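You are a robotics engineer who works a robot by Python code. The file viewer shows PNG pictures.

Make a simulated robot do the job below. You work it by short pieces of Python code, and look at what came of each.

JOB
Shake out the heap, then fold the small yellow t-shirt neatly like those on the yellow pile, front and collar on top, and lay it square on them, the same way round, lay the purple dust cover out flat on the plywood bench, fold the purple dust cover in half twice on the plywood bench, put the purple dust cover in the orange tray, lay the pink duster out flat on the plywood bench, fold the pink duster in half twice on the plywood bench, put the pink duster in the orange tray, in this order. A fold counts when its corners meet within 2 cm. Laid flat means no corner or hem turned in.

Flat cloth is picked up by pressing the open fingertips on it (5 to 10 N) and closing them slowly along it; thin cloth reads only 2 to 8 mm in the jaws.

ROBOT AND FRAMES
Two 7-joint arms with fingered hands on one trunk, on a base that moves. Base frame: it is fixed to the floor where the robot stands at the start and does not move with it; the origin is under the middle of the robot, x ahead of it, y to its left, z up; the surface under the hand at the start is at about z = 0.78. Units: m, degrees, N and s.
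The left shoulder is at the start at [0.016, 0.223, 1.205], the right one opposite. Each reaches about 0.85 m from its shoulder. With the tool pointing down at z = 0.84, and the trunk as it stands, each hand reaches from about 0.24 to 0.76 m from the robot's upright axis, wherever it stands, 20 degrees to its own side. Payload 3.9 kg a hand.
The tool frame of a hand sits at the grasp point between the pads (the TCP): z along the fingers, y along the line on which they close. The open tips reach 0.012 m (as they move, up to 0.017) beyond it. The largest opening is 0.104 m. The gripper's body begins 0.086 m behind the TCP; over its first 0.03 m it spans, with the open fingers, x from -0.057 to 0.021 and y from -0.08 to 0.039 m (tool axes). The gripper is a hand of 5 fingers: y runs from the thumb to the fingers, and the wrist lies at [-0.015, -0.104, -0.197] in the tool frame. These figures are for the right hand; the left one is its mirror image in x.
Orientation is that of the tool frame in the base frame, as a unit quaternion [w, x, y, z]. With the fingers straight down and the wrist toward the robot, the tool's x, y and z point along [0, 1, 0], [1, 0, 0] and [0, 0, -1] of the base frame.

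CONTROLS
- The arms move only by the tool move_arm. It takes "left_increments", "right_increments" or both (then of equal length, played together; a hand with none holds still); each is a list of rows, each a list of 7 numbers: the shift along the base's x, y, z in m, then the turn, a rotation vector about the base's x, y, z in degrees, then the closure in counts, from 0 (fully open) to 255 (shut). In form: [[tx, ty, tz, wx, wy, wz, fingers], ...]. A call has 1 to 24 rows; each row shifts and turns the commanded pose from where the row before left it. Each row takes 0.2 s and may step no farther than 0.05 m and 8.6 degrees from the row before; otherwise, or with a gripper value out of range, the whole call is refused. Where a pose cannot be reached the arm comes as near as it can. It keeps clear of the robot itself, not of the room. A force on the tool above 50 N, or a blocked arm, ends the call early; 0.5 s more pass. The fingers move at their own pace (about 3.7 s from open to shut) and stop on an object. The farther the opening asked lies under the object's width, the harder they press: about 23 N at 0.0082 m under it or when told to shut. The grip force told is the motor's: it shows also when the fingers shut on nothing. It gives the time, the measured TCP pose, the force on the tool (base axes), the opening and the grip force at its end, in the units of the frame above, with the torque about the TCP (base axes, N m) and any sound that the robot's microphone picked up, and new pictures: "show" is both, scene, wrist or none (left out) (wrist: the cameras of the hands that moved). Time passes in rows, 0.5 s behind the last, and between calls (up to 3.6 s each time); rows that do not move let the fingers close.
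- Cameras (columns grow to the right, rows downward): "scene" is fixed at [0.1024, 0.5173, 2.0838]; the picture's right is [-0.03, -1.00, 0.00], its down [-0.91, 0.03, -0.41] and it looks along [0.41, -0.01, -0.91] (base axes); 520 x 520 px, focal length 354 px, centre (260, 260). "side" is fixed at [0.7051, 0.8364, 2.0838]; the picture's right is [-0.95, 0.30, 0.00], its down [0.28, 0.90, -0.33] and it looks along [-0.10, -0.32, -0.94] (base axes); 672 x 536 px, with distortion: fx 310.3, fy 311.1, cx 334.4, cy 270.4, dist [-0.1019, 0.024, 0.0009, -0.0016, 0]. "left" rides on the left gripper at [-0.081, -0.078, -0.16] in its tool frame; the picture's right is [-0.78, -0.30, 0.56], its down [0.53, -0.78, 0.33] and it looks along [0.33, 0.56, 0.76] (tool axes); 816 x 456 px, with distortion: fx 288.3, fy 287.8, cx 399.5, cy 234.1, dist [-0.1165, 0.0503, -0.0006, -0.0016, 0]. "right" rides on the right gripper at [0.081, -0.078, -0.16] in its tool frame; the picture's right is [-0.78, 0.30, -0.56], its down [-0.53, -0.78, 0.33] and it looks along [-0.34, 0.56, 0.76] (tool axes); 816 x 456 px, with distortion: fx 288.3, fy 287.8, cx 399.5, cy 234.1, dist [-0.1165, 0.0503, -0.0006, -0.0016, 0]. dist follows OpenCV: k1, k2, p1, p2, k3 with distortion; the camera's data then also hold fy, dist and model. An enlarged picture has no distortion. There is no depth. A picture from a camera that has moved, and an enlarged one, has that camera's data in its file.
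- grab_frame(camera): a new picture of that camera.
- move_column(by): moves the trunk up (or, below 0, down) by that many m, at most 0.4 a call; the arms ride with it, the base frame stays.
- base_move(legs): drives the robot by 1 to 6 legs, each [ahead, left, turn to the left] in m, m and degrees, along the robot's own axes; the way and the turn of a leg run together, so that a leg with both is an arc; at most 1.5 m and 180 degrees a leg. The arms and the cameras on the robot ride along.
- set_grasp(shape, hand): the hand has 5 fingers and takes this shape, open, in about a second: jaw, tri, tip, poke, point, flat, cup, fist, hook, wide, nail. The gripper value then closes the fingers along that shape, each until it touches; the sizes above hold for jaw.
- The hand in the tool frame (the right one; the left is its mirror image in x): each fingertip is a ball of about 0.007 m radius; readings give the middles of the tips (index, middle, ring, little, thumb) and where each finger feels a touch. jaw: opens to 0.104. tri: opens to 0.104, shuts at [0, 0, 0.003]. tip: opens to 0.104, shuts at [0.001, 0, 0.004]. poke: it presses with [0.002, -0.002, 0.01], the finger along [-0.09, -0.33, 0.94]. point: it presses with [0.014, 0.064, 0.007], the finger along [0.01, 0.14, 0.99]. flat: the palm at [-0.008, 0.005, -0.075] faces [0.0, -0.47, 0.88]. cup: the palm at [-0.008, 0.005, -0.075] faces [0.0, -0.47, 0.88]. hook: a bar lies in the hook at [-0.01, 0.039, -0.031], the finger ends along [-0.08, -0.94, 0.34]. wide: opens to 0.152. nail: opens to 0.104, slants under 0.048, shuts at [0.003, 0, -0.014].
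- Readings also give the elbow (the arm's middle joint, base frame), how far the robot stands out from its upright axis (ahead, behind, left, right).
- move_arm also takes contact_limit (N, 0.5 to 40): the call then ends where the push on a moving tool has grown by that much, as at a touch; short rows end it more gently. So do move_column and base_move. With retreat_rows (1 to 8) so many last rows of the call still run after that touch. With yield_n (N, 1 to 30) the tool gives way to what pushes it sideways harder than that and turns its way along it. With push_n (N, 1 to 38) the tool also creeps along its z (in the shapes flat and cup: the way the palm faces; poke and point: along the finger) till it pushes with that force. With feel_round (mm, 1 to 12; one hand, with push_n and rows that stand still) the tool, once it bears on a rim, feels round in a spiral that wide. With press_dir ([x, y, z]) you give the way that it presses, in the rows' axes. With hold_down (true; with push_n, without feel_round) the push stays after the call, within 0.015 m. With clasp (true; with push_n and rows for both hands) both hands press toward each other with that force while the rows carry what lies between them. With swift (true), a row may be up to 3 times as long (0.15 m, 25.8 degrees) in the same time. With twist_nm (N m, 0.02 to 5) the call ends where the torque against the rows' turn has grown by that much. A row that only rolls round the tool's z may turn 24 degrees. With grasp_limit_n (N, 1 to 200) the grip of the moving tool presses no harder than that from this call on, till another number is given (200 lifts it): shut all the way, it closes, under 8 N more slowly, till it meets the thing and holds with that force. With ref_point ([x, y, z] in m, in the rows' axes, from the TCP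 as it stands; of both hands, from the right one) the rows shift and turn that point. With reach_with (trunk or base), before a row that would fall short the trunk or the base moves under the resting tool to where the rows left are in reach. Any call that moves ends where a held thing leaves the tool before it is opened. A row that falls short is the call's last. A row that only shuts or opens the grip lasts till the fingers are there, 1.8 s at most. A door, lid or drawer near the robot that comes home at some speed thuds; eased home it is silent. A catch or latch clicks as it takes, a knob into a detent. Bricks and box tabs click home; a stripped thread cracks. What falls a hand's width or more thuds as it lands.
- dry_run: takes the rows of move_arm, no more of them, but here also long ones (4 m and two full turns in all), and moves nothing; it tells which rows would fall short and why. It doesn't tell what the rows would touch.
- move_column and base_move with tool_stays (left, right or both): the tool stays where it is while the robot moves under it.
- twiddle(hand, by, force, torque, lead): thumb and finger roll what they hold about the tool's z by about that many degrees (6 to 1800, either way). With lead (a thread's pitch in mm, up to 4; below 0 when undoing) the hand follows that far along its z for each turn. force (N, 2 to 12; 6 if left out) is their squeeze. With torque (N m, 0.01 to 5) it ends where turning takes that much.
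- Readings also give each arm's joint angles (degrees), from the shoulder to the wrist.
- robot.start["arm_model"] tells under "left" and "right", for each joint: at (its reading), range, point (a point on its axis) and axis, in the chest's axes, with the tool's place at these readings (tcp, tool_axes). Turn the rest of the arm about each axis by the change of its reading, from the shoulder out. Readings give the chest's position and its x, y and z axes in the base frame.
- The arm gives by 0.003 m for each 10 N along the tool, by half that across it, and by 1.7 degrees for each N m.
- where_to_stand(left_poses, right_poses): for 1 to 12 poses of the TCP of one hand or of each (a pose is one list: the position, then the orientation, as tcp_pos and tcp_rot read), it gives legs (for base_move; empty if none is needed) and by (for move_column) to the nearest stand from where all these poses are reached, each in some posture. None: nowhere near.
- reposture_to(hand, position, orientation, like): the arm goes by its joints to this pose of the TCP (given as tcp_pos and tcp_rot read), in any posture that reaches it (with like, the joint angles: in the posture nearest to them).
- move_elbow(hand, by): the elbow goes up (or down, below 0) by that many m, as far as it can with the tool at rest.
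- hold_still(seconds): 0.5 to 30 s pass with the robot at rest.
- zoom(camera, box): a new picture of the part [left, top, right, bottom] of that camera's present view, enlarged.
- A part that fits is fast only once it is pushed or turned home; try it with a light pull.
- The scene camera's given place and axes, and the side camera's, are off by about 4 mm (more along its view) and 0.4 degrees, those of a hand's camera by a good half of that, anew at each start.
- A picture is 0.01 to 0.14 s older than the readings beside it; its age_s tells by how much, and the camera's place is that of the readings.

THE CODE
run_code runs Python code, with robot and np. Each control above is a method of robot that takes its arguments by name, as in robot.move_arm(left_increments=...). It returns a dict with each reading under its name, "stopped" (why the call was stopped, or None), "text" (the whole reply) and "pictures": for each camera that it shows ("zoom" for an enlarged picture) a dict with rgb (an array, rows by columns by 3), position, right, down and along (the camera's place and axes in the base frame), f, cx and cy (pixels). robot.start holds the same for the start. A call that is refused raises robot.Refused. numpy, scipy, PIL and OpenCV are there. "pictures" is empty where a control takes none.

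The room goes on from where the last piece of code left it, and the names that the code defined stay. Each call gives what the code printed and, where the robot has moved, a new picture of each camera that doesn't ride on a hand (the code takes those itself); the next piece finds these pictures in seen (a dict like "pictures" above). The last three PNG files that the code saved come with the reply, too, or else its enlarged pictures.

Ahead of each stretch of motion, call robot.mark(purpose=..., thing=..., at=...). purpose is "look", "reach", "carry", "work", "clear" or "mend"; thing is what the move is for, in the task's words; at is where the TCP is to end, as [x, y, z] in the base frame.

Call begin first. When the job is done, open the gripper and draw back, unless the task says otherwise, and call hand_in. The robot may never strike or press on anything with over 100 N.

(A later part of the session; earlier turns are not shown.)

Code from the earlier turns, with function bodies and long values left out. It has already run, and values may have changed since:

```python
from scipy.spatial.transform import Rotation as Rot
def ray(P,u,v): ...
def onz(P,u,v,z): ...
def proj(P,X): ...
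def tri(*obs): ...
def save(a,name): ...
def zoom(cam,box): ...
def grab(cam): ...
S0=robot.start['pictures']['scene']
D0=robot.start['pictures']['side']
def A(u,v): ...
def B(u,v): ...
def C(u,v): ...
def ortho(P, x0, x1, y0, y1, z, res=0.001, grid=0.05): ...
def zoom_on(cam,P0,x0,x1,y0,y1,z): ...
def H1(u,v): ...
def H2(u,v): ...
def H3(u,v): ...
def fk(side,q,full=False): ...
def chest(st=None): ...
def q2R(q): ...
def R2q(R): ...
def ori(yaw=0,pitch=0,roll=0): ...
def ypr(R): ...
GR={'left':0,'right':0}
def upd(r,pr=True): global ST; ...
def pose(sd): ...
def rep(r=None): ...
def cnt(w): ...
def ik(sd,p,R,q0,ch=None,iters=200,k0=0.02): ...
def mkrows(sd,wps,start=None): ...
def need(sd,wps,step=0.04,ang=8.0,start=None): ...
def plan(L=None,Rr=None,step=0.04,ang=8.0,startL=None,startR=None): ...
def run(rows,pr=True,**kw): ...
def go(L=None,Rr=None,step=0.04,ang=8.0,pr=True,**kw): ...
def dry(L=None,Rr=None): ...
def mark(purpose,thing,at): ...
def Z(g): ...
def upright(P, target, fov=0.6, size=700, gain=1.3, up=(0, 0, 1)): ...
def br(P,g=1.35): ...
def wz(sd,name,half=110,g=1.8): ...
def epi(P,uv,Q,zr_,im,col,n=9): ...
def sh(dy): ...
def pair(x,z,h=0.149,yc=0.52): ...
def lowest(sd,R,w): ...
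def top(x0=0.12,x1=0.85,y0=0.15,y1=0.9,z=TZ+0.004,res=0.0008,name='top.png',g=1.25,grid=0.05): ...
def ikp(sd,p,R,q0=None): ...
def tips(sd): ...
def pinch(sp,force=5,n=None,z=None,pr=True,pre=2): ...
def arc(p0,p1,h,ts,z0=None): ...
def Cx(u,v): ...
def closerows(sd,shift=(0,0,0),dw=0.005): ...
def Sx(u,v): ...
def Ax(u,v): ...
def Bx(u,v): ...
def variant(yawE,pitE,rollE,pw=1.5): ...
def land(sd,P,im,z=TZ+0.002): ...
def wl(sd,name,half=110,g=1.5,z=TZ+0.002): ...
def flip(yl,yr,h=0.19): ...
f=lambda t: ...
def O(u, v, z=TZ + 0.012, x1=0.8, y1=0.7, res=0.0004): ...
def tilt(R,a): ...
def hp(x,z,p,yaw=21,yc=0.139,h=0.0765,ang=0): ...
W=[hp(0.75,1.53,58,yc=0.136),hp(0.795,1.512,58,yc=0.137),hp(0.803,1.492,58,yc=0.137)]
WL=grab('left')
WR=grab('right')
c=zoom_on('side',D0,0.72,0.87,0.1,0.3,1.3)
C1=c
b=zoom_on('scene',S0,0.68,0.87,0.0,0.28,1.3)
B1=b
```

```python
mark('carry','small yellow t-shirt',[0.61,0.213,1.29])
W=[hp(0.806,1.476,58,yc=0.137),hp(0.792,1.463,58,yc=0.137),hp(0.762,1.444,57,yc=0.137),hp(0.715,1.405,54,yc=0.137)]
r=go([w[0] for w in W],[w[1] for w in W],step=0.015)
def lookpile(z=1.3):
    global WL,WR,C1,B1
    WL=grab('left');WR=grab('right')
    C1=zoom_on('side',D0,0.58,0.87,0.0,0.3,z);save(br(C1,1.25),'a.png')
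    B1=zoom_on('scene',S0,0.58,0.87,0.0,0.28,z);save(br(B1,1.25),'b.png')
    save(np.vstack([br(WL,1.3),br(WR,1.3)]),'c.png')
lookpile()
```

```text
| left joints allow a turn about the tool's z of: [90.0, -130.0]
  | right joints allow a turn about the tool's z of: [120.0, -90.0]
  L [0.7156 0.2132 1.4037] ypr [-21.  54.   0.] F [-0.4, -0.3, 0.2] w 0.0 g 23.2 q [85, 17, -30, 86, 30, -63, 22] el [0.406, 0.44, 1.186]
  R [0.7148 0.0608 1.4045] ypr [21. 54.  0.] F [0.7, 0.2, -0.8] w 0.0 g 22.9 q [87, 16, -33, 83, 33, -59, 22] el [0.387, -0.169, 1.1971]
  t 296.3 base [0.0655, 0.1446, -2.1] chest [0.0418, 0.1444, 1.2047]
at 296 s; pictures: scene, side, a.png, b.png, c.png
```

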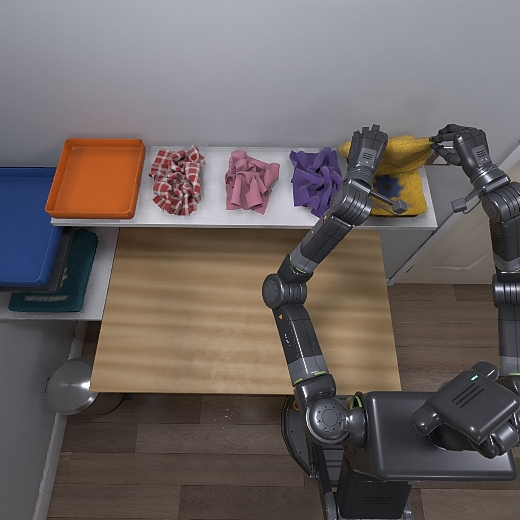

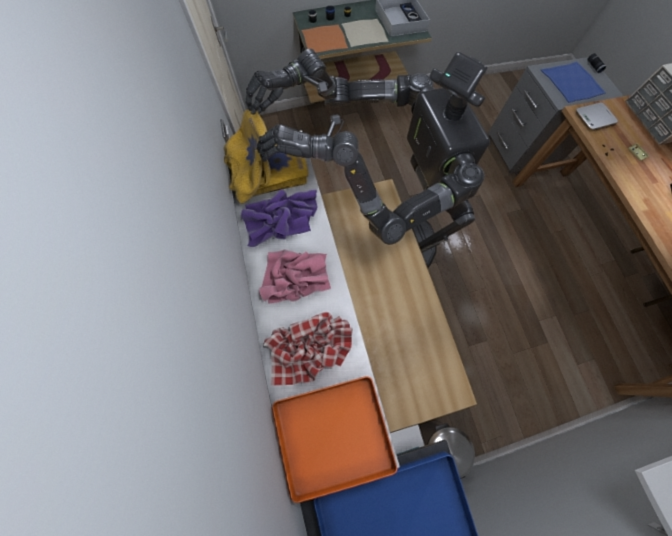

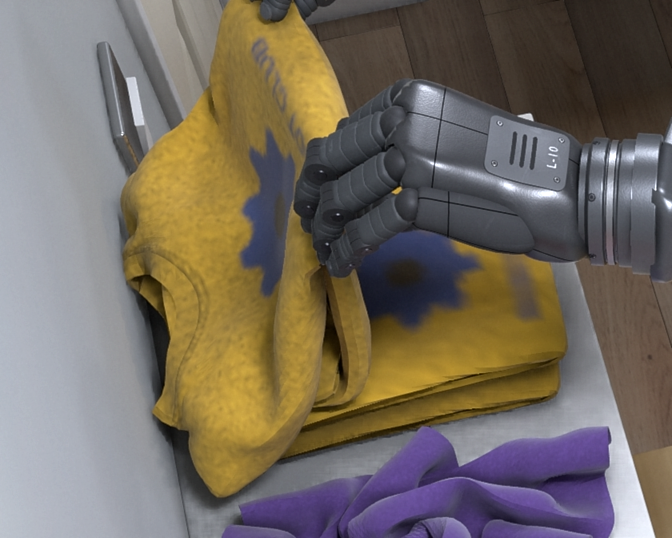

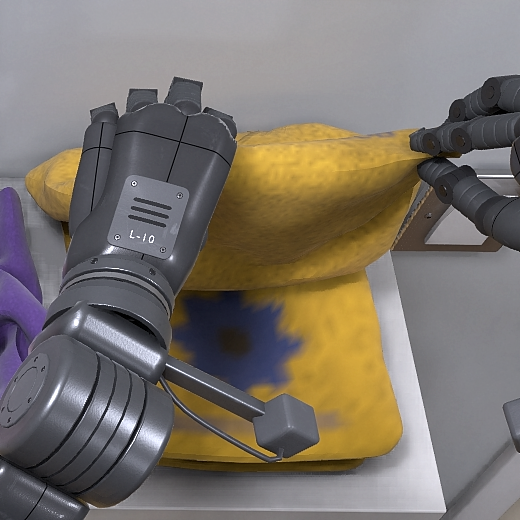

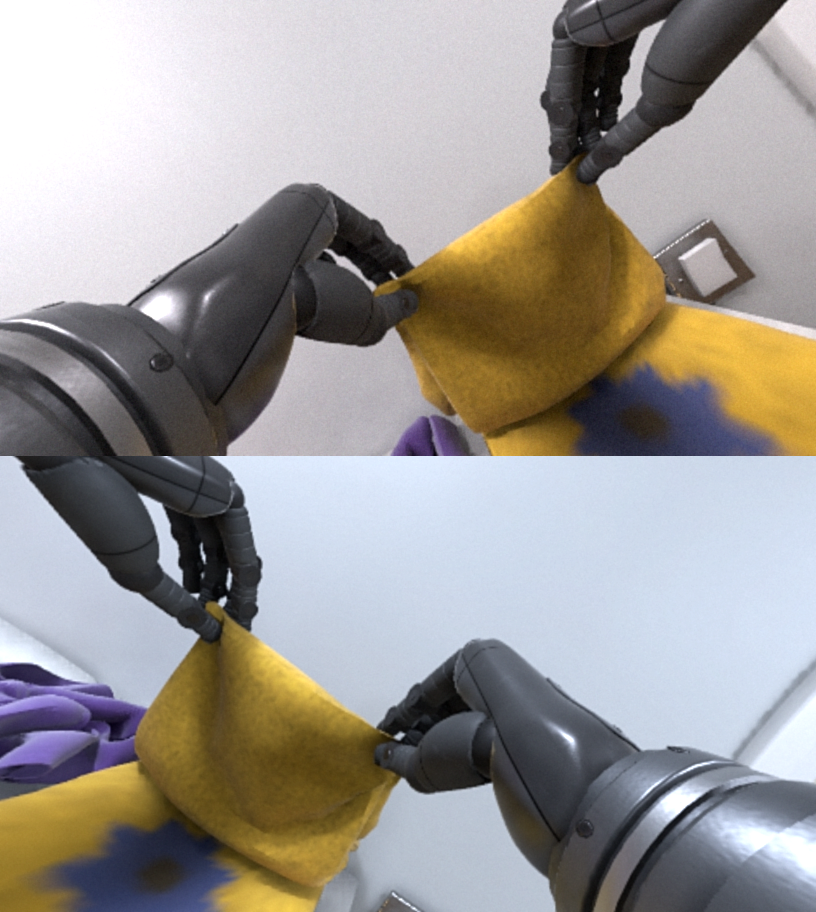

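```python
W=[hp(0.665,1.357,51,yc=0.136),hp(0.628,1.318,48,yc=0.135),hp(0.612,1.302,46,yc=0.135)]
r=go([w[0] for w in W],[w[1] for w in W],step=0.016)
lookpile(1.28)
P=top(0.5,0.9,-0.06,0.34,z=1.28,res=0.0005,name='b.png',grid=0.02)
```

```text
| left joints allow a turn about the tool's z of: [210.0, -70.0]
  | right joints allow a turn about the tool's z of: [60.0, -200.0]
  L [0.6114 0.2112 1.3027] ypr [-21.  46.  -0.] F [-0.4, 0.0, 0.0] w 0.0 g 22.9 q [71, 23, -30, 116, 28, -82, 32] el [0.384, 0.475, 1.119]
  R [0.6114 0.0578 1.3024] ypr [21. 46.  0.] F [0.8, 0.4, -0.6] w 0.0 g 22.7 q [74, 24, -33, 113, 32, -77, 33] el [0.36, -0.215, 1.13]
  t 298.9 base [0.0655, 0.1446, -2.1] chest [0.0408, 0.1442, 1.2055]
at 299 s; pictures: scene, side, a.png, c.png, b.png
```

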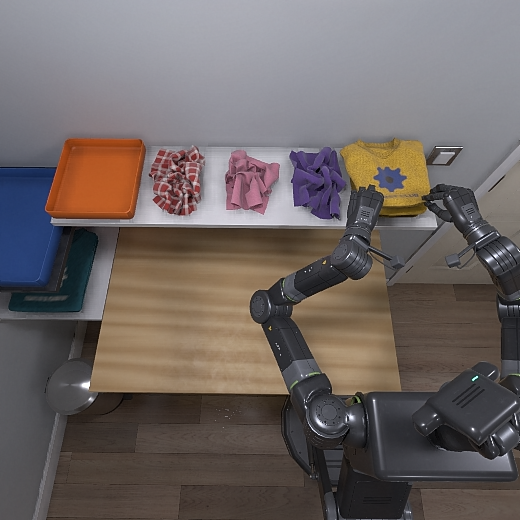

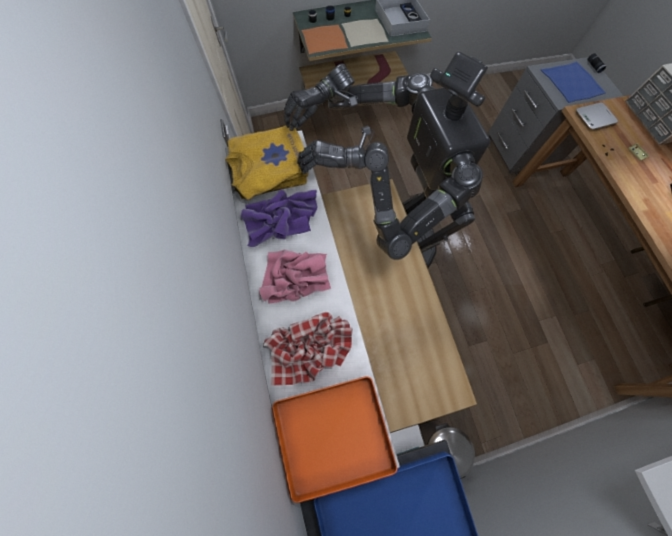

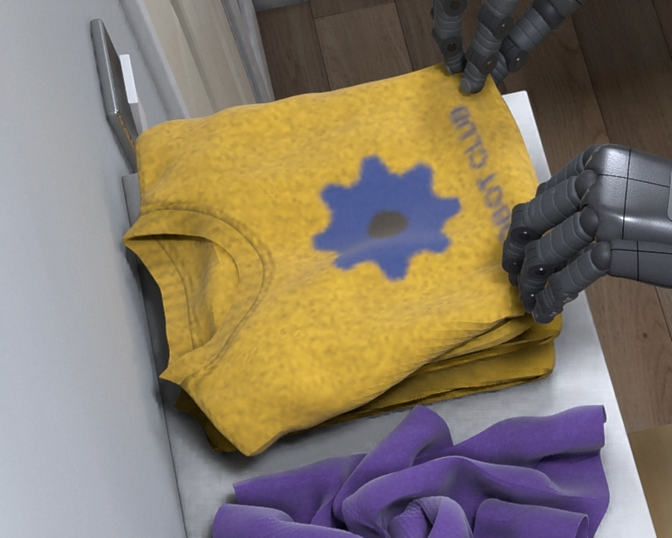

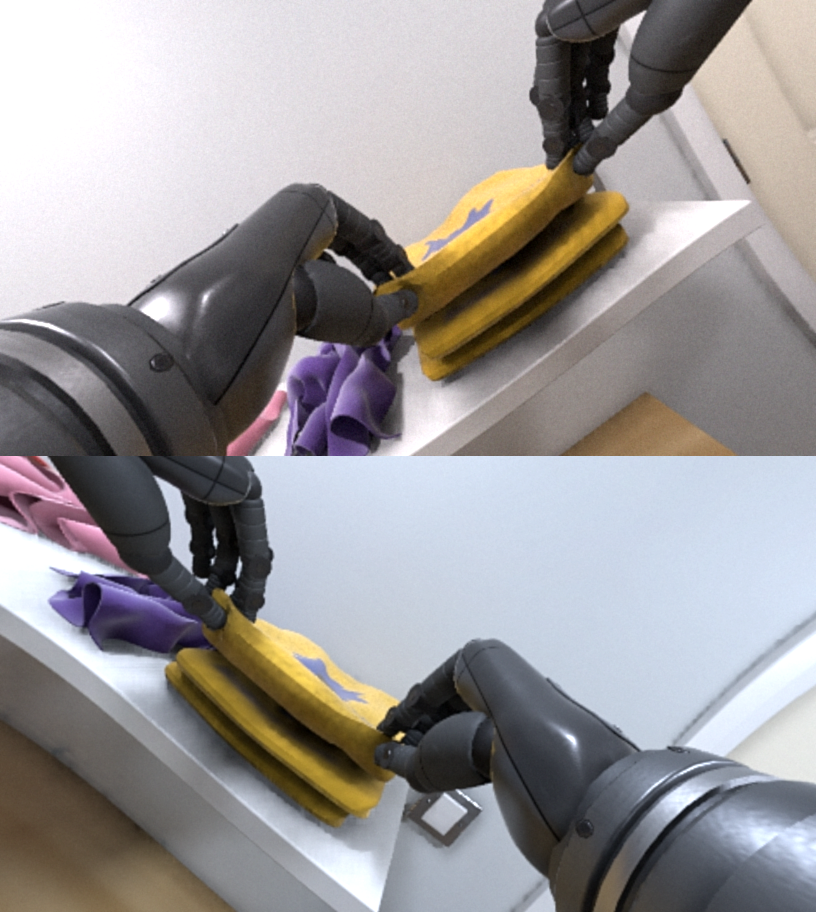

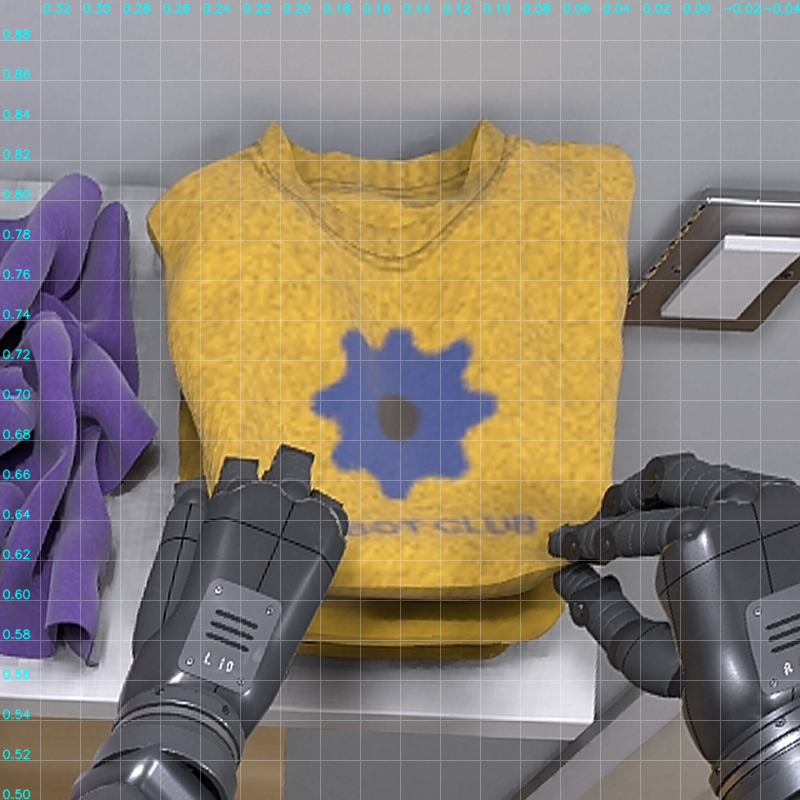

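```python
W=[hp(0.608,1.288,45,yc=0.136)]
r=go([w[0] for w in W],[w[1] for w in W],step=0.008,pr=False)
mark('clear','small yellow t-shirt',[0.59,0.22,1.34])
g=cnt(0.036)
rows=[[-0.001,0,0.0008,0,0,0,int(v)] for v in np.linspace(255,g,7)[1:]]+[Z(g)]*2
r=run({'left_increments':rows,'right_increments':rows})
print(tips('left'));print(tips('right'))
lookpile(1.28)
wz('left','a.png');wz('right','b.png')
```

```text
| left joints allow a turn about the tool's z of: [210.0, -50.0]
  | right joints allow a turn about the tool's z of: [60.0, -210.0]
  L [0.6023 0.2131 1.293 ] ypr [-21.  45.   0.] F [-0.3, 0.1, 0.1] w 0.0365 g 0.1 q [70, 24, -30, 118, 29, -84, 33] el [0.381, 0.479, 1.114]
  R [0.602  0.0598 1.2929] ypr [21. 45. -0.] F [0.7, 0.0, -0.6] w 0.0338 g 0.1 q [73, 25, -34, 115, 32, -78, 34] el [0.358, -0.217, 1.125]
  t 301.6 base [0.0655, 0.1446, -2.1] chest [0.0407, 0.1444, 1.2055]
[[0.6192 0.1996 1.3073]
 [0.6248 0.2157 1.3082]
 [0.6284 0.2313 1.3112]
 [0.6279 0.2493 1.3212]
 [0.587  0.2193 1.2719]]
[[0.619  0.0732 1.3082]
 [0.6249 0.0565 1.3077]
 [0.6294 0.0405 1.3111]
 [0.6267 0.0242 1.3201]
 [0.5871 0.0541 1.2724]]
at 302 s; pictures: scene, side, c.png, a.png, b.png
```

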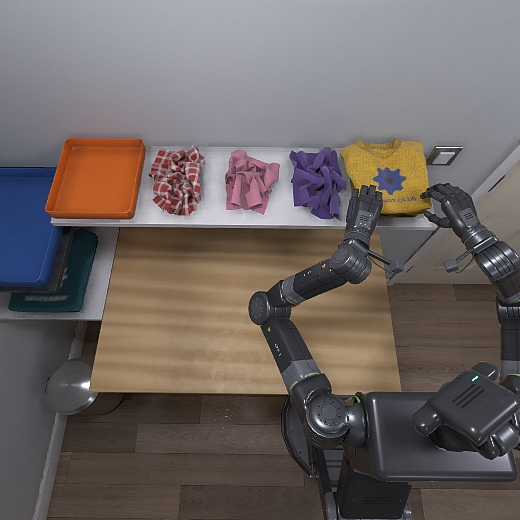

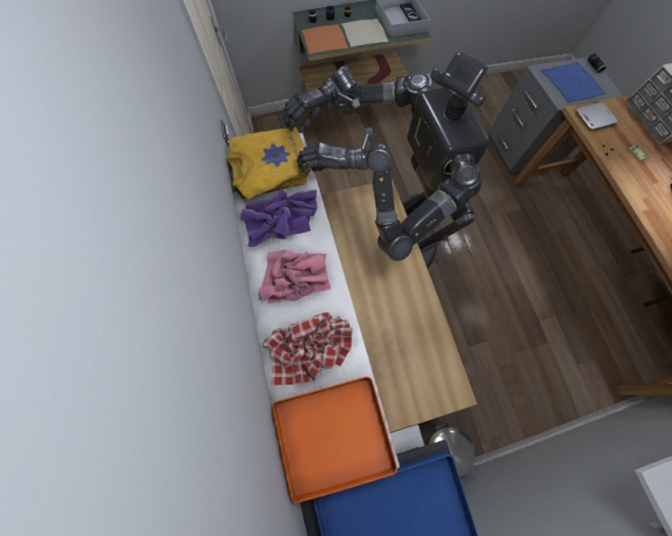

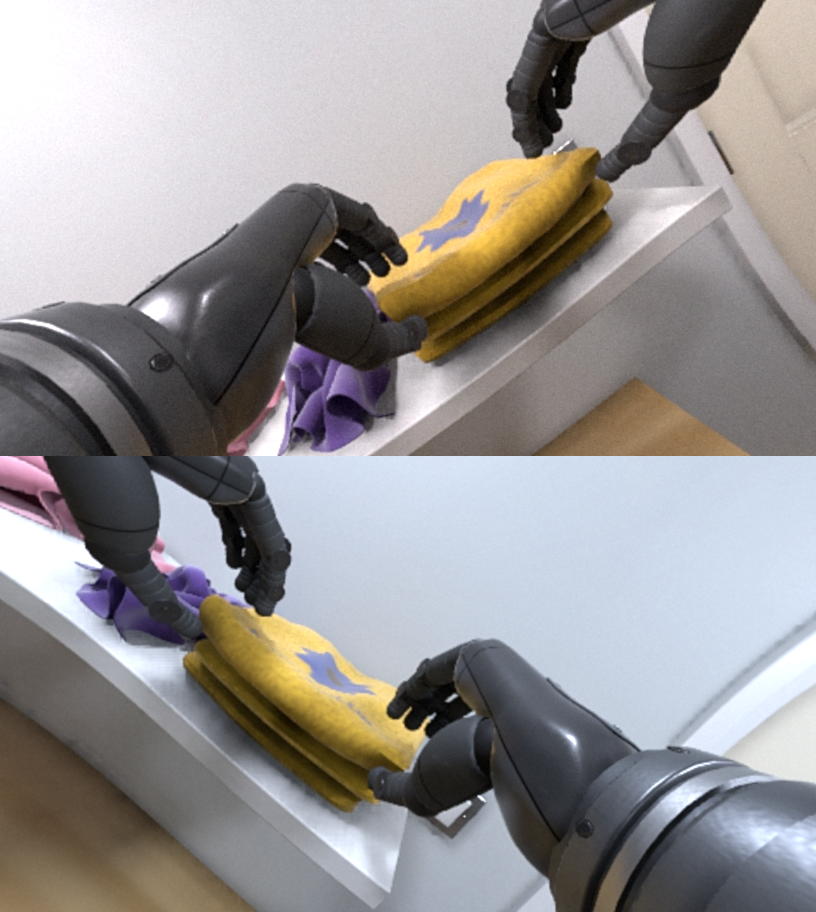

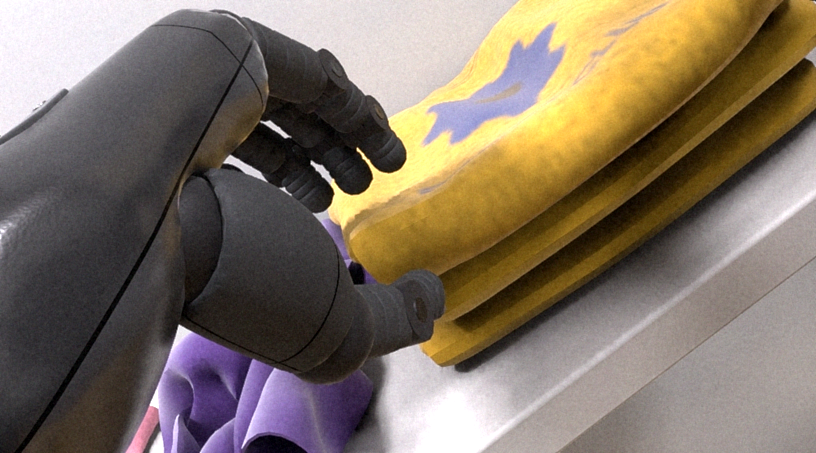

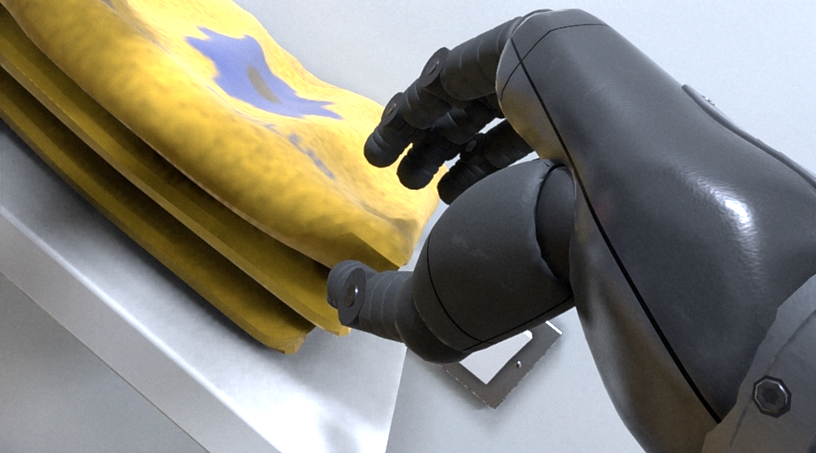

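```python
C1=zoom_on('side',D0,0.60,0.86,0.02,0.28,1.28);save(br(C1,1.35),'a.png')
B1=zoom_on('scene',S0,0.60,0.86,0.02,0.28,1.28);save(br(B1,1.25),'b.png')
C2=zoom_on('side',D0,0.68,0.85,0.19,0.29,1.275);save(br(C2,1.6),'c.png')
```

```text
at 302 s; pictures: a.png, b.png, c.png
```

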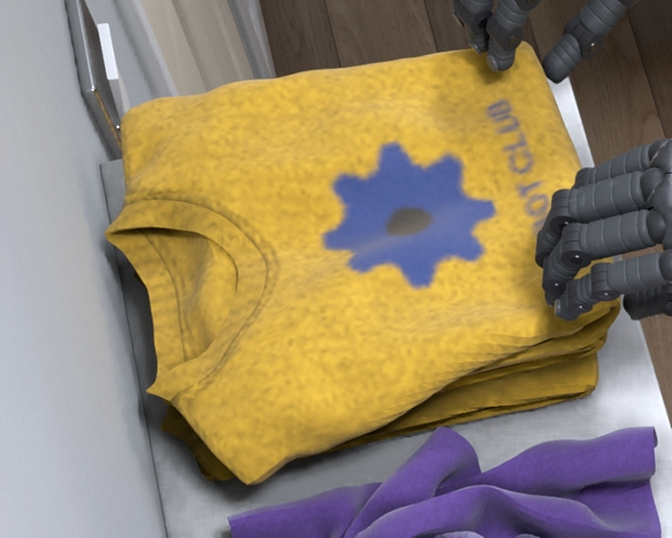

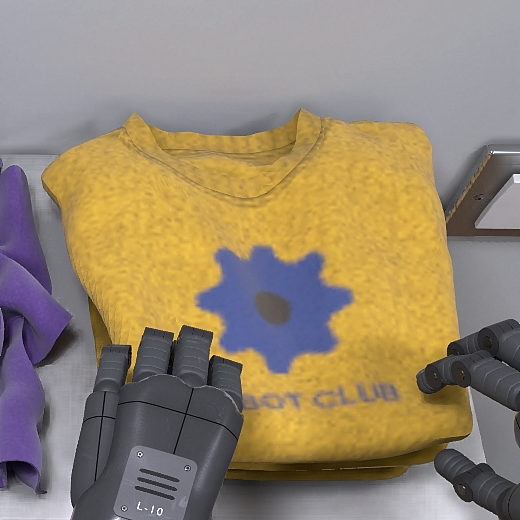

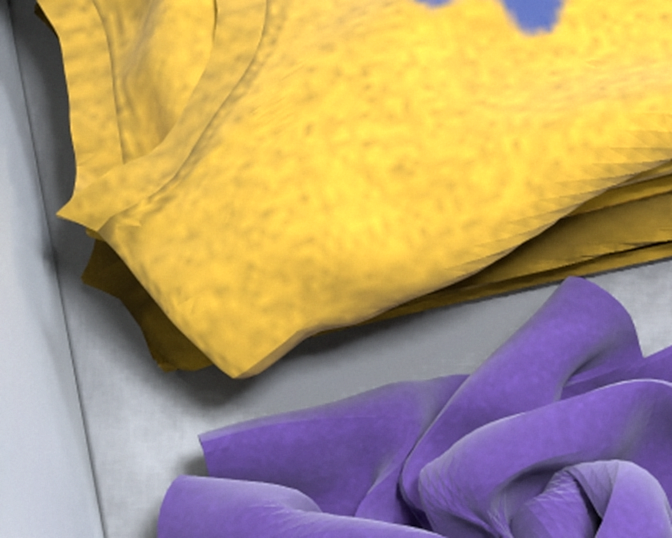

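```python
pts={'shL':((249,484),(42,178)),'colL':((147,390),(134,112)),'colR':((105,233),(302,108)),'logo':((409,221),(272,307)),'neckfront':((276,268),(241,206)),'shR':((126,112),(425,131)),'nearR':((528,43),(473,428)),'purpTip':((441,427),(72,318))}
for k,(a,b) in pts.items(): print(k,tri((C1,*a),(B1,*b)))
def outline(P,uv,z): return [np.round(onz(P,u,v,z)[:2],3).tolist() for u,v in uv]
print('right edge side',outline(C1,[(135,105),(200,93),(260,79),(350,68),(440,52)],1.29))
print('right edge scene',outline(B1,[(430,140),(438,200),(450,260),(458,330),(470,400)],1.29))
print('left edge side',outline(C1,[(250,484),(290,460),(350,440),(400,418),(450,380),(520,350)],1.275))
print('left edge scene',outline(B1,[(42,178),(60,210),(70,260),(90,300),(110,340)],1.28))
print('S0 pile', [tri((zoom_on.__globals__['S0'],1,1),(D0,1,1))] if False else '')
```

```text
shL (array([0.8019, 0.2611, 1.2639]), [0.0002, 0.0002])
colL (array([0.8383, 0.2021, 1.2803]), [0.0001, 0.0001])
colR (array([0.8411, 0.0949, 1.2771]), [0.0002, 0.0002])
logo (array([0.6835, 0.1453, 1.2871]), [0.0005, 0.0005])
neckfront (array([0.7581, 0.151 , 1.2854]), [0.0005, 0.0005])
shR (array([0.8137, 0.0261, 1.2848]), [0.0005, 0.0005])
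nearR (array([0.593 , 0.0517, 1.2927]), [0.0008, 0.0008])
purpTip (array([0.6986, 0.2549, 1.2601]), [0.0001, 0.0001])
right edge side [[0.808, 0.027], [0.772, 0.03], [0.739, 0.03], [0.69, 0.038], [0.64, 0.042]]
right edge scene [[0.801, 0.028], [0.755, 0.034], [0.711, 0.036], [0.661, 0.043], [0.614, 0.047]]
left edge side [[0.8, 0.269], [0.777, 0.261], [0.745, 0.259], [0.718, 0.254], [0.687, 0.239], [0.648, 0.232]]
left edge scene [[0.788, 0.266], [0.763, 0.258], [0.726, 0.257], [0.697, 0.249], [0.668, 0.241]]
S0 pile
at 302 s; pictures: none, as the robot has not moved
```

```python
def hs(sd,down=8,toe=5,lean=0):
    """handshake orientation for the flat hand: fingers along +x, palm inward"""
    s=-1 if sd=='left' else 1   # inward direction along y
    f=np.array([1.,0,0]);n=np.array([0,s,0.])
    Rm=Rot.from_euler('z',s*toe,degrees=True).as_matrix()@Rot.from_euler('y',down,degrees=True).as_matrix()@Rot.from_euler('x',s*lean,degrees=True).as_matrix()
    f=Rm@f;n=Rm@n
    c,sn=0.882,0.471
    y=c*f-sn*n;z=sn*f+c*n;y/=np.linalg.norm(y);z/=np.linalg.norm(z);x=np.cross(y,z)
    return np.stack([x,y,z],1)
HL=hs('left');HR=hs('right');print(HL.round(2));print(HR.round(2))
L=[([0.592,0.214,1.305],None,None),([0.61,0.215,1.35],None,None),([0.70,0.205,1.385],HL,None),([0.735,0.205,1.325],HL,None),([0.735,0.14,1.33],HL,None),([0.62,0.16,1.34],HL,None)]
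Rr=[([0.592,0.059,1.305],None,None),([0.61,0.058,1.35],None,None),([0.70,0.075,1.385],HR,None),([0.735,0.08,1.325],HR,None),([0.735,0.125,1.33],HR,None),([0.62,0.11,1.34],HR,None)]
dry(L[:4],Rr[:4])
dry(L,None);dry(None,Rr)
```

```text
[[-0.14  0.91  0.39]
 [ 0.01  0.39 -0.92]
 [-0.99 -0.12 -0.07]]
[[ 0.14  0.91  0.39]
 [ 0.01 -0.39  0.92]
 [ 0.99 -0.12 -0.07]]
every row is in reach
every row is in reach
every row is in reach
at 302 s; pictures: scene, side
```

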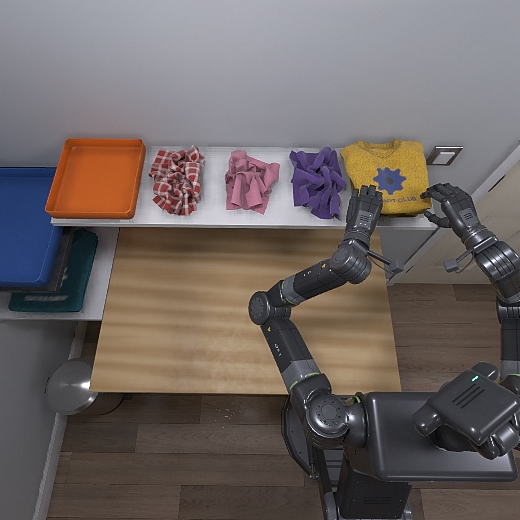

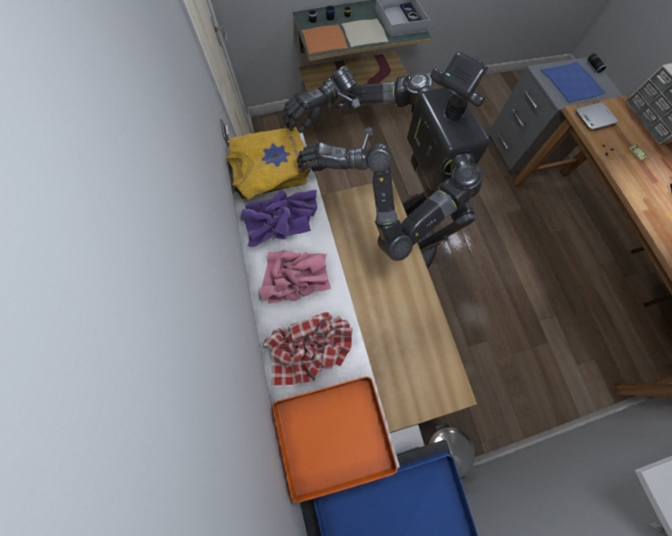

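```python
mark('mend','small yellow t-shirt',[0.72,0.205,1.375])
L=[([0.592,0.214,1.305],None,None),([0.61,0.215,1.36],None,None),([0.715,0.208,1.385],HL,None)]
Rr=[([0.592,0.059,1.305],None,None),([0.61,0.058,1.36],None,None),([0.715,0.075,1.385],HR,None)]
r=go(L,Rr,step=0.025,pr=False);print(r['stopped'])
r=upd(robot.set_grasp(shape='flat',hand='left'),False)
r=upd(robot.set_grasp(shape='flat',hand='right'))
GR['left']=GR['right']=0
for sd in('left','right'):
    p,R=pose(sd);t=tips(sd);print(t);print(((t-p)@R).round(3))
lookpile(1.3)
```

```text
None
  L [0.7145 0.2079 1.385 ] ypr [ 23.  -7. -86.] F [-0.5, 0.1, -0.6] w 0.0 g 0.0 q [75, 12, -15, 86, 38, -70, 95] el [0.403, 0.418, 1.134]
  R [0.7146 0.0746 1.3847] ypr [-23.  -7.  86.] F [0.6, 0.3, -0.8] w 0.096 g 0.0 q [78, 12, -21, 81, 43, -65, 96] el [0.387, -0.151, 1.149]
  t 307.1 base [0.0655, 0.1446, -2.1] chest [0.0419, 0.1444, 1.2045]
[[0.7942 0.2674 1.3861]
 [0.8023 0.2672 1.3621]
 [0.7883 0.2679 1.3436]
 [0.762  0.27   1.3238]
 [0.7533 0.2731 1.4222]]
[[-0.012  0.096 -0.024]
 [ 0.011  0.106 -0.019]
 [ 0.031  0.096 -0.024]
 [ 0.055  0.075 -0.035]
 [-0.042  0.056 -0.047]]
[[0.7919 0.0213 1.386 ]
 [0.7999 0.02   1.3623]
 [0.7866 0.023  1.343 ]
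 [0.7584 0.0209 1.3257]
 [0.7526 0.0133 1.4275]]
[[ 0.012  0.091 -0.02 ]
 [-0.011  0.102 -0.016]
 [-0.032  0.091 -0.017]
 [-0.053  0.068 -0.029]
 [ 0.047  0.053 -0.045]]
at 307 s; pictures: scene, side, a.png, b.png, c.png
```

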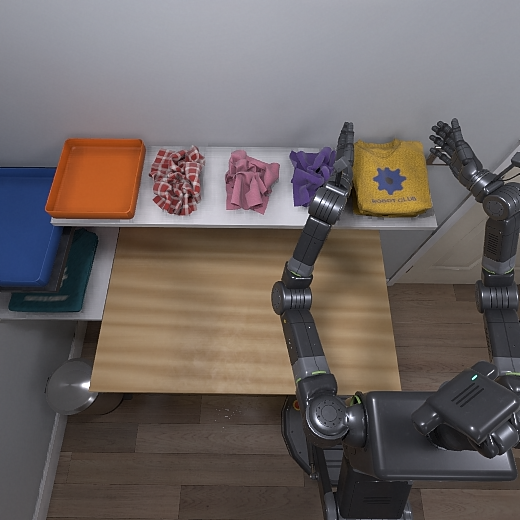

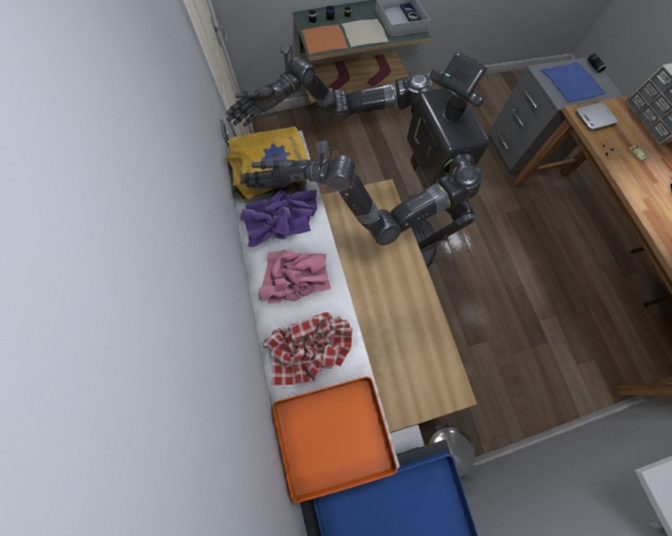

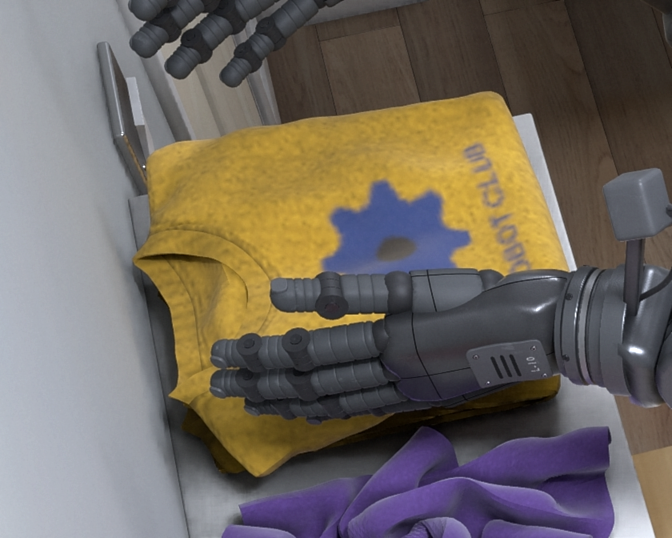

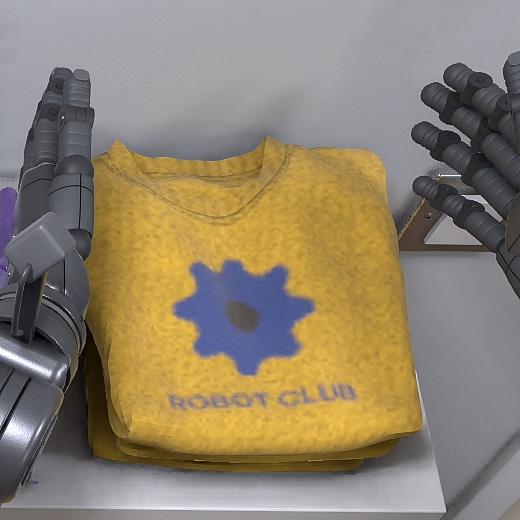

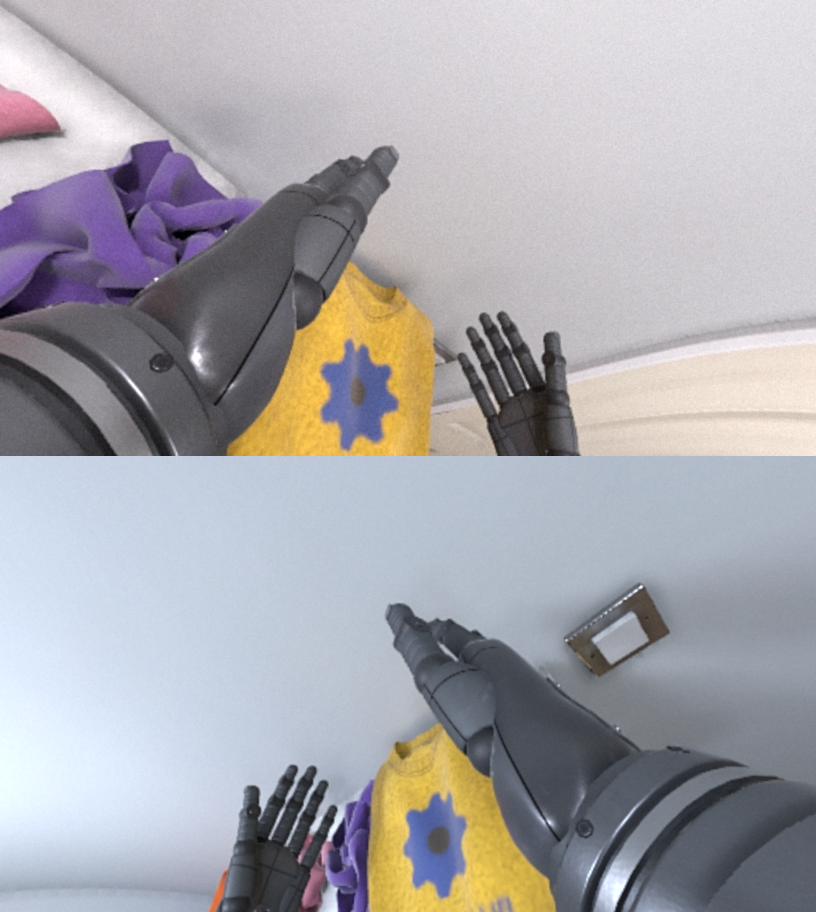

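```python
HL0=hs('left',0,5);HR0=hs('right',0,5)
mark('mend','small yellow t-shirt',[0.743,0.16,1.332])
L=[([0.738,0.214,1.35],HL0,None),([0.743,0.214,1.321],None,None)]
Rr=[([0.733,0.072,1.355],HR0,None),([0.737,0.072,1.328],None,None)]
dry(L,Rr)
r=go(L,Rr,step=0.015)
print(tips('left'));print(tips('right'))
lookpile(1.29)
```

```text
every row is in reach
  | left joints allow a turn about the tool's z of: [40.0, -100.0]
  | right joints allow a turn about the tool's z of: [90.0, -30.0]
  L [0.7425 0.2139 1.3213] ypr [ 23.   0. -90.] F [-0.4, 0.0, -0.2] w 0.0 g 0.1 q [64, 12, -14, 86, 39, -54, 85] el [0.384, 0.421, 1.075]
  R [0.7363 0.0724 1.3284] ypr [-23.  -0.  90.] F [0.7, 0.9, -0.3] w 0.096 g 0.0 q [68, 12, -20, 82, 42, -50, 88] el [0.371, -0.151, 1.092]
  t 308.7 base [0.0655, 0.1446, -2.1] chest [0.042, 0.1444, 1.2045]
[[0.8214 0.2734 1.333 ]
 [0.8328 0.273  1.3104]
 [0.8226 0.2742 1.2888]
 [0.7985 0.2775 1.2663]
 [0.7755 0.2787 1.362 ]]
[[0.8152 0.0118 1.3397]
 [0.8263 0.0136 1.3175]
 [0.8162 0.0122 1.295 ]
 [0.7907 0.0099 1.2724]
 [0.7701 0.0066 1.3682]]
at 309 s; pictures: scene, side, a.png, b.png, c.png
```

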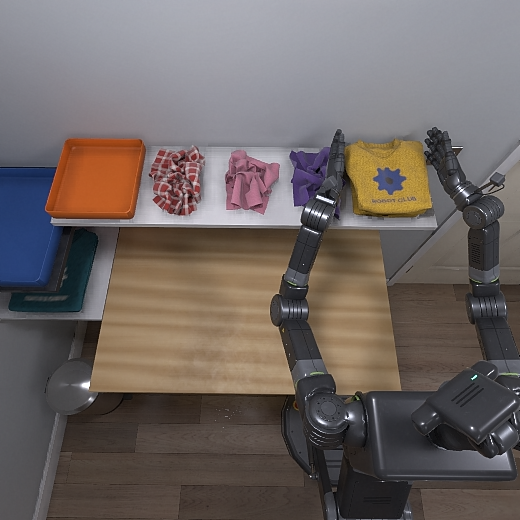

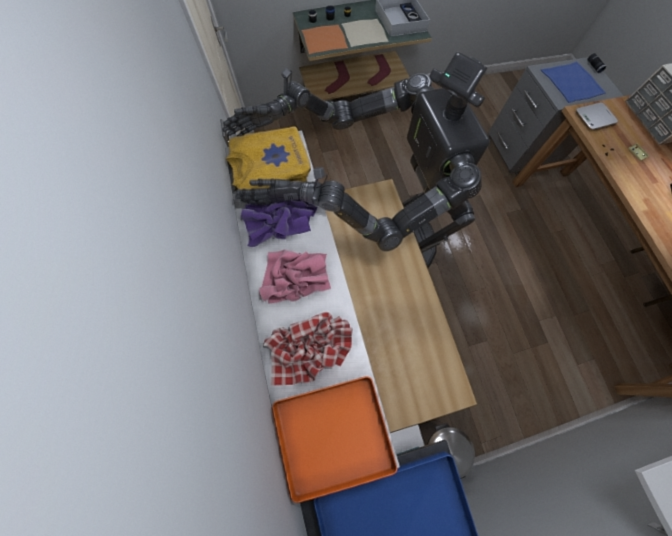

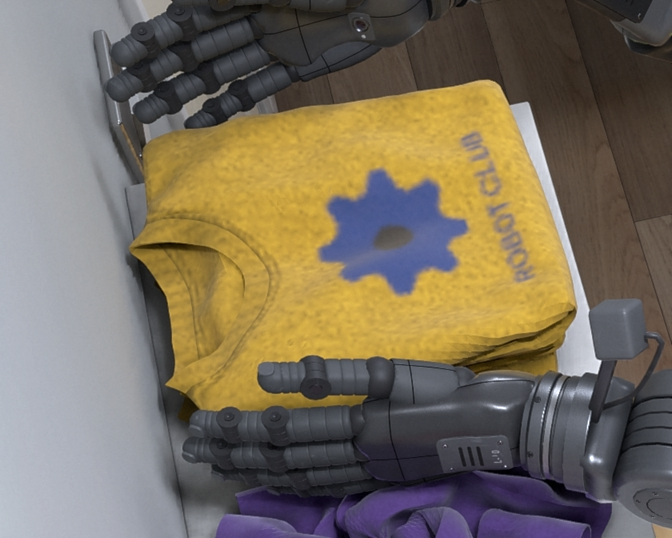

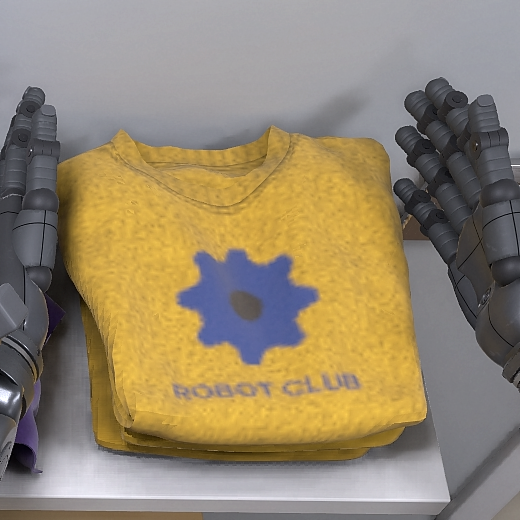

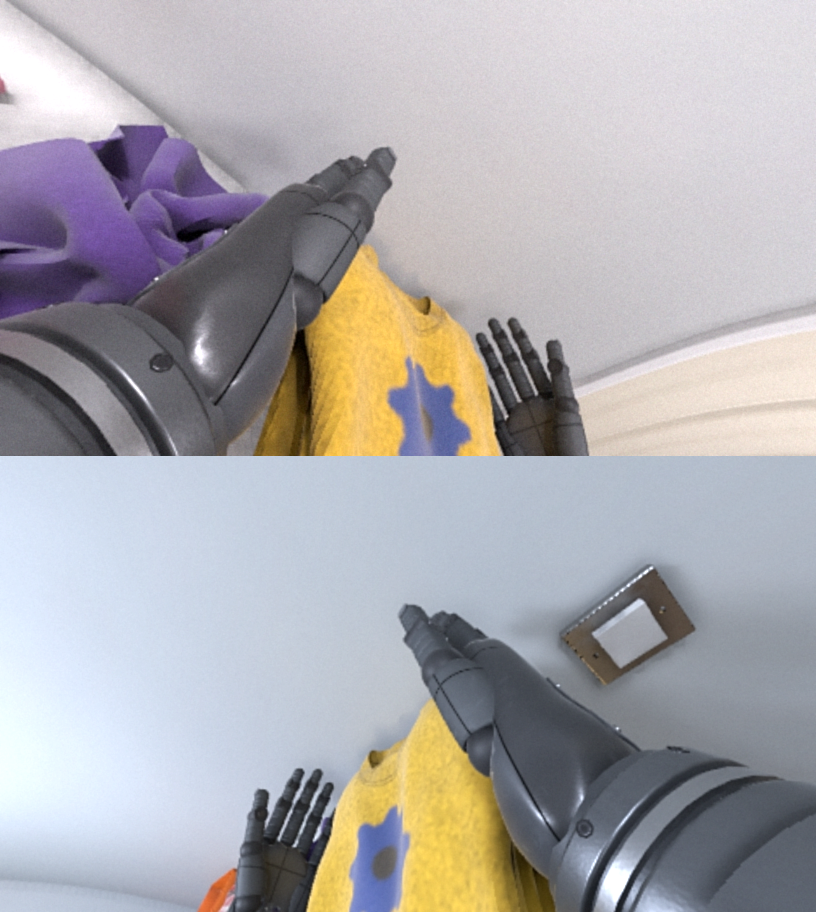

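```python
L=[([0.742,0.184,1.322],None,None),([0.741,0.158,1.330],None,None)]
Rr=[([0.737,0.094,1.328],None,None),([0.737,0.114,1.331],None,None)]
dry(L,Rr)
r=go(L,Rr,step=0.007)
print(tips('left'));print(tips('right'))
lookpile(1.29)
```

```text
every row is in reach
  | left joints allow a turn about the tool's z of: [110.0, -100.0]
  | right joints allow a turn about the tool's z of: [90.0, -100.0]
  L [0.7407 0.158  1.3301] ypr [ 23.   0. -90.] F [-0.4, 0.6, -0.3] w 0.0 g 0.1 q [68, 13, -25, 84, 34, -50, 98] el [0.393, 0.418, 1.097]
  R [0.7369 0.1141 1.3308] ypr [-23.   0.  90.] F [0.6, 0.4, -0.3] w 0.096 g 0.2 q [71, 12, -30, 81, 38, -46, 98] el [0.377, -0.15, 1.109]
  t 311.0 base [0.0655, 0.1446, -2.1] chest [0.0419, 0.1445, 1.2049]
[[0.8195 0.2176 1.3418]
 [0.8309 0.2172 1.3192]
 [0.8207 0.2185 1.2976]
 [0.7952 0.221  1.275 ]
 [0.7737 0.2227 1.3709]]
[[0.8157 0.0535 1.3428]
 [0.827  0.0553 1.3207]
 [0.8171 0.0539 1.2982]
 [0.7935 0.051  1.2759]
 [0.7704 0.0484 1.371 ]]
at 311 s; pictures: scene, side, a.png, b.png, c.png
```

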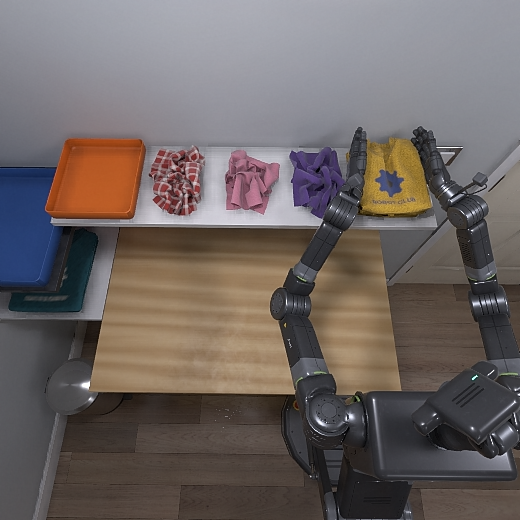

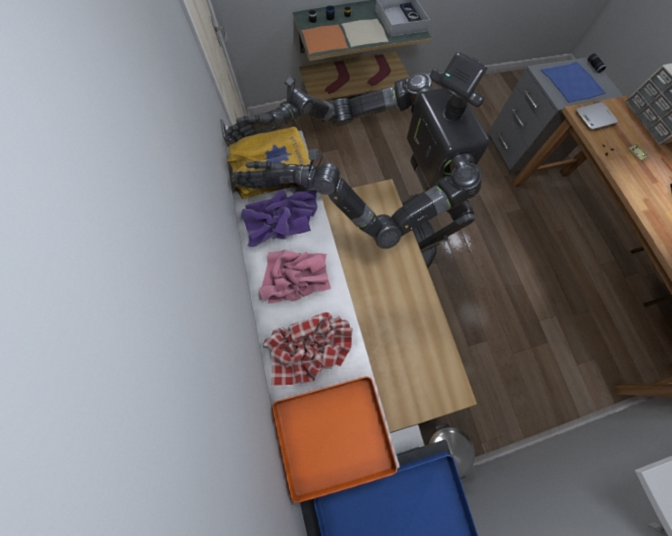

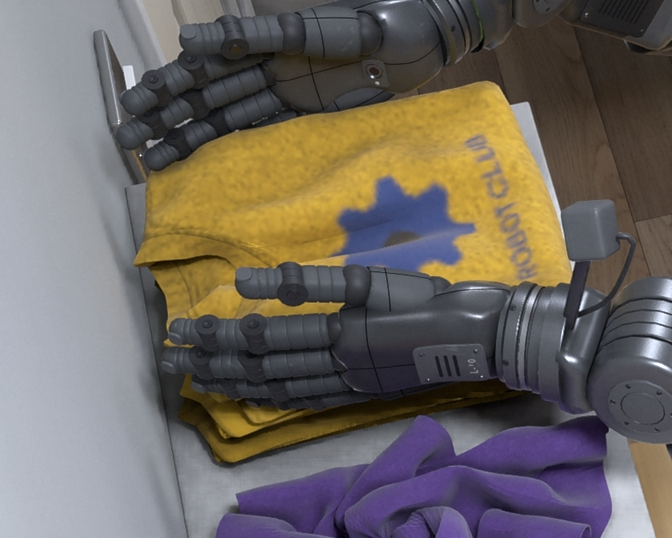

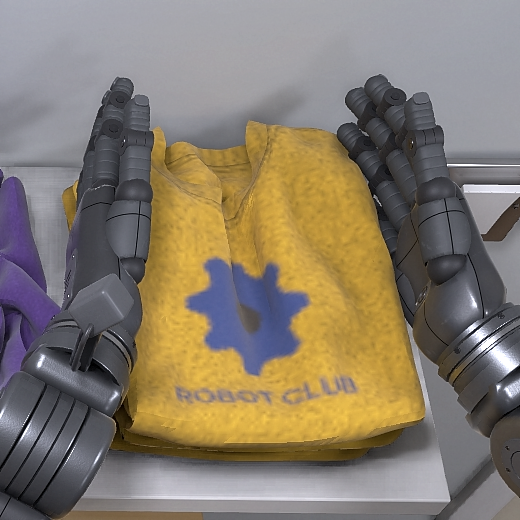

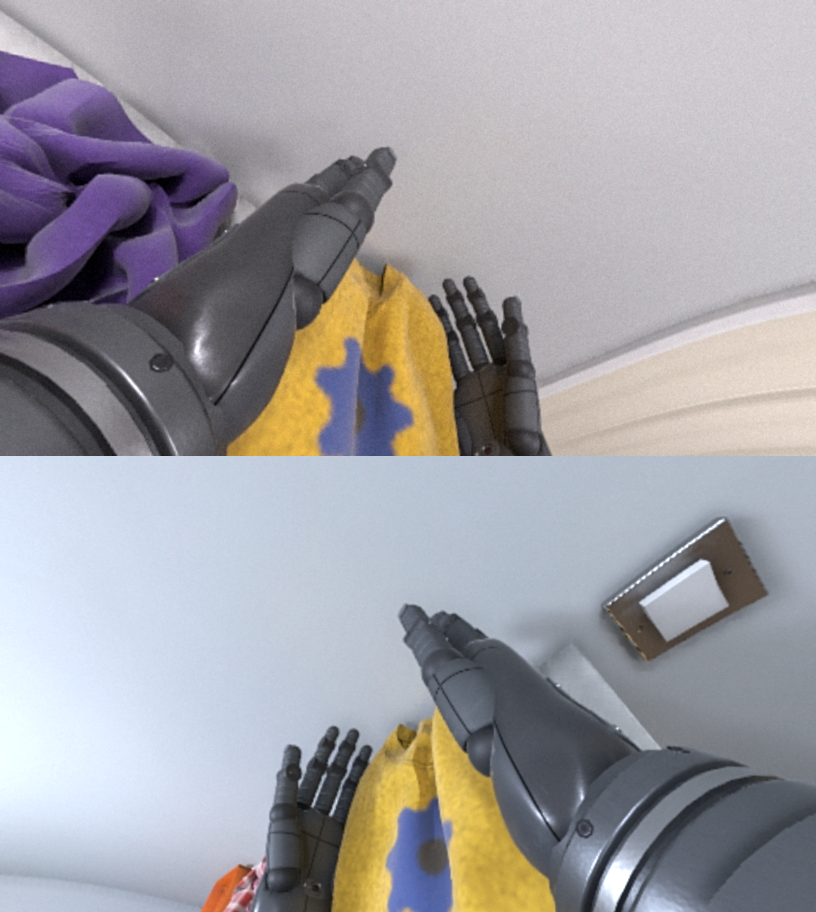

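```python
mark('clear','small yellow t-shirt',[0.70,0.20,1.38])
L=[([0.740,0.182,1.331],None,None),([0.735,0.196,1.338],None,None),([0.70,0.215,1.385],None,None)]
Rr=[([0.736,0.095,1.332],None,None),([0.731,0.080,1.338],None,None),([0.70,0.06,1.385],None,None)]
r=go([L[0]+(4,),L[1]+(2,),L[2]],[Rr[0]+(4,),Rr[1]+(2,),Rr[2]],step=0.025)
lookpile(1.29)
```

```text
| left joints allow a turn about the tool's z of: [50.0, -110.0]
  | right joints allow a turn about the tool's z of: [100.0, -40.0]
  L [0.6998 0.2151 1.3847] ypr [ 23.   0. -90.] F [-0.5, 0.2, -0.2] w 0.0 g 0.0 q [72, 19, -21, 92, 41, -59, 98] el [0.39, 0.457, 1.119]
  R [0.7004 0.0594 1.3853] ypr [-23.   0.  90.] F [0.5, 0.2, -0.6] w 0.096 g 0.1 q [74, 19, -26, 88, 45, -55, 98] el [0.372, -0.188, 1.132]
  t 313.2 base [0.0655, 0.1446, -2.1] chest [0.0413, 0.1445, 1.2049]
at 313 s; pictures: scene, side, a.png, b.png, c.png
```

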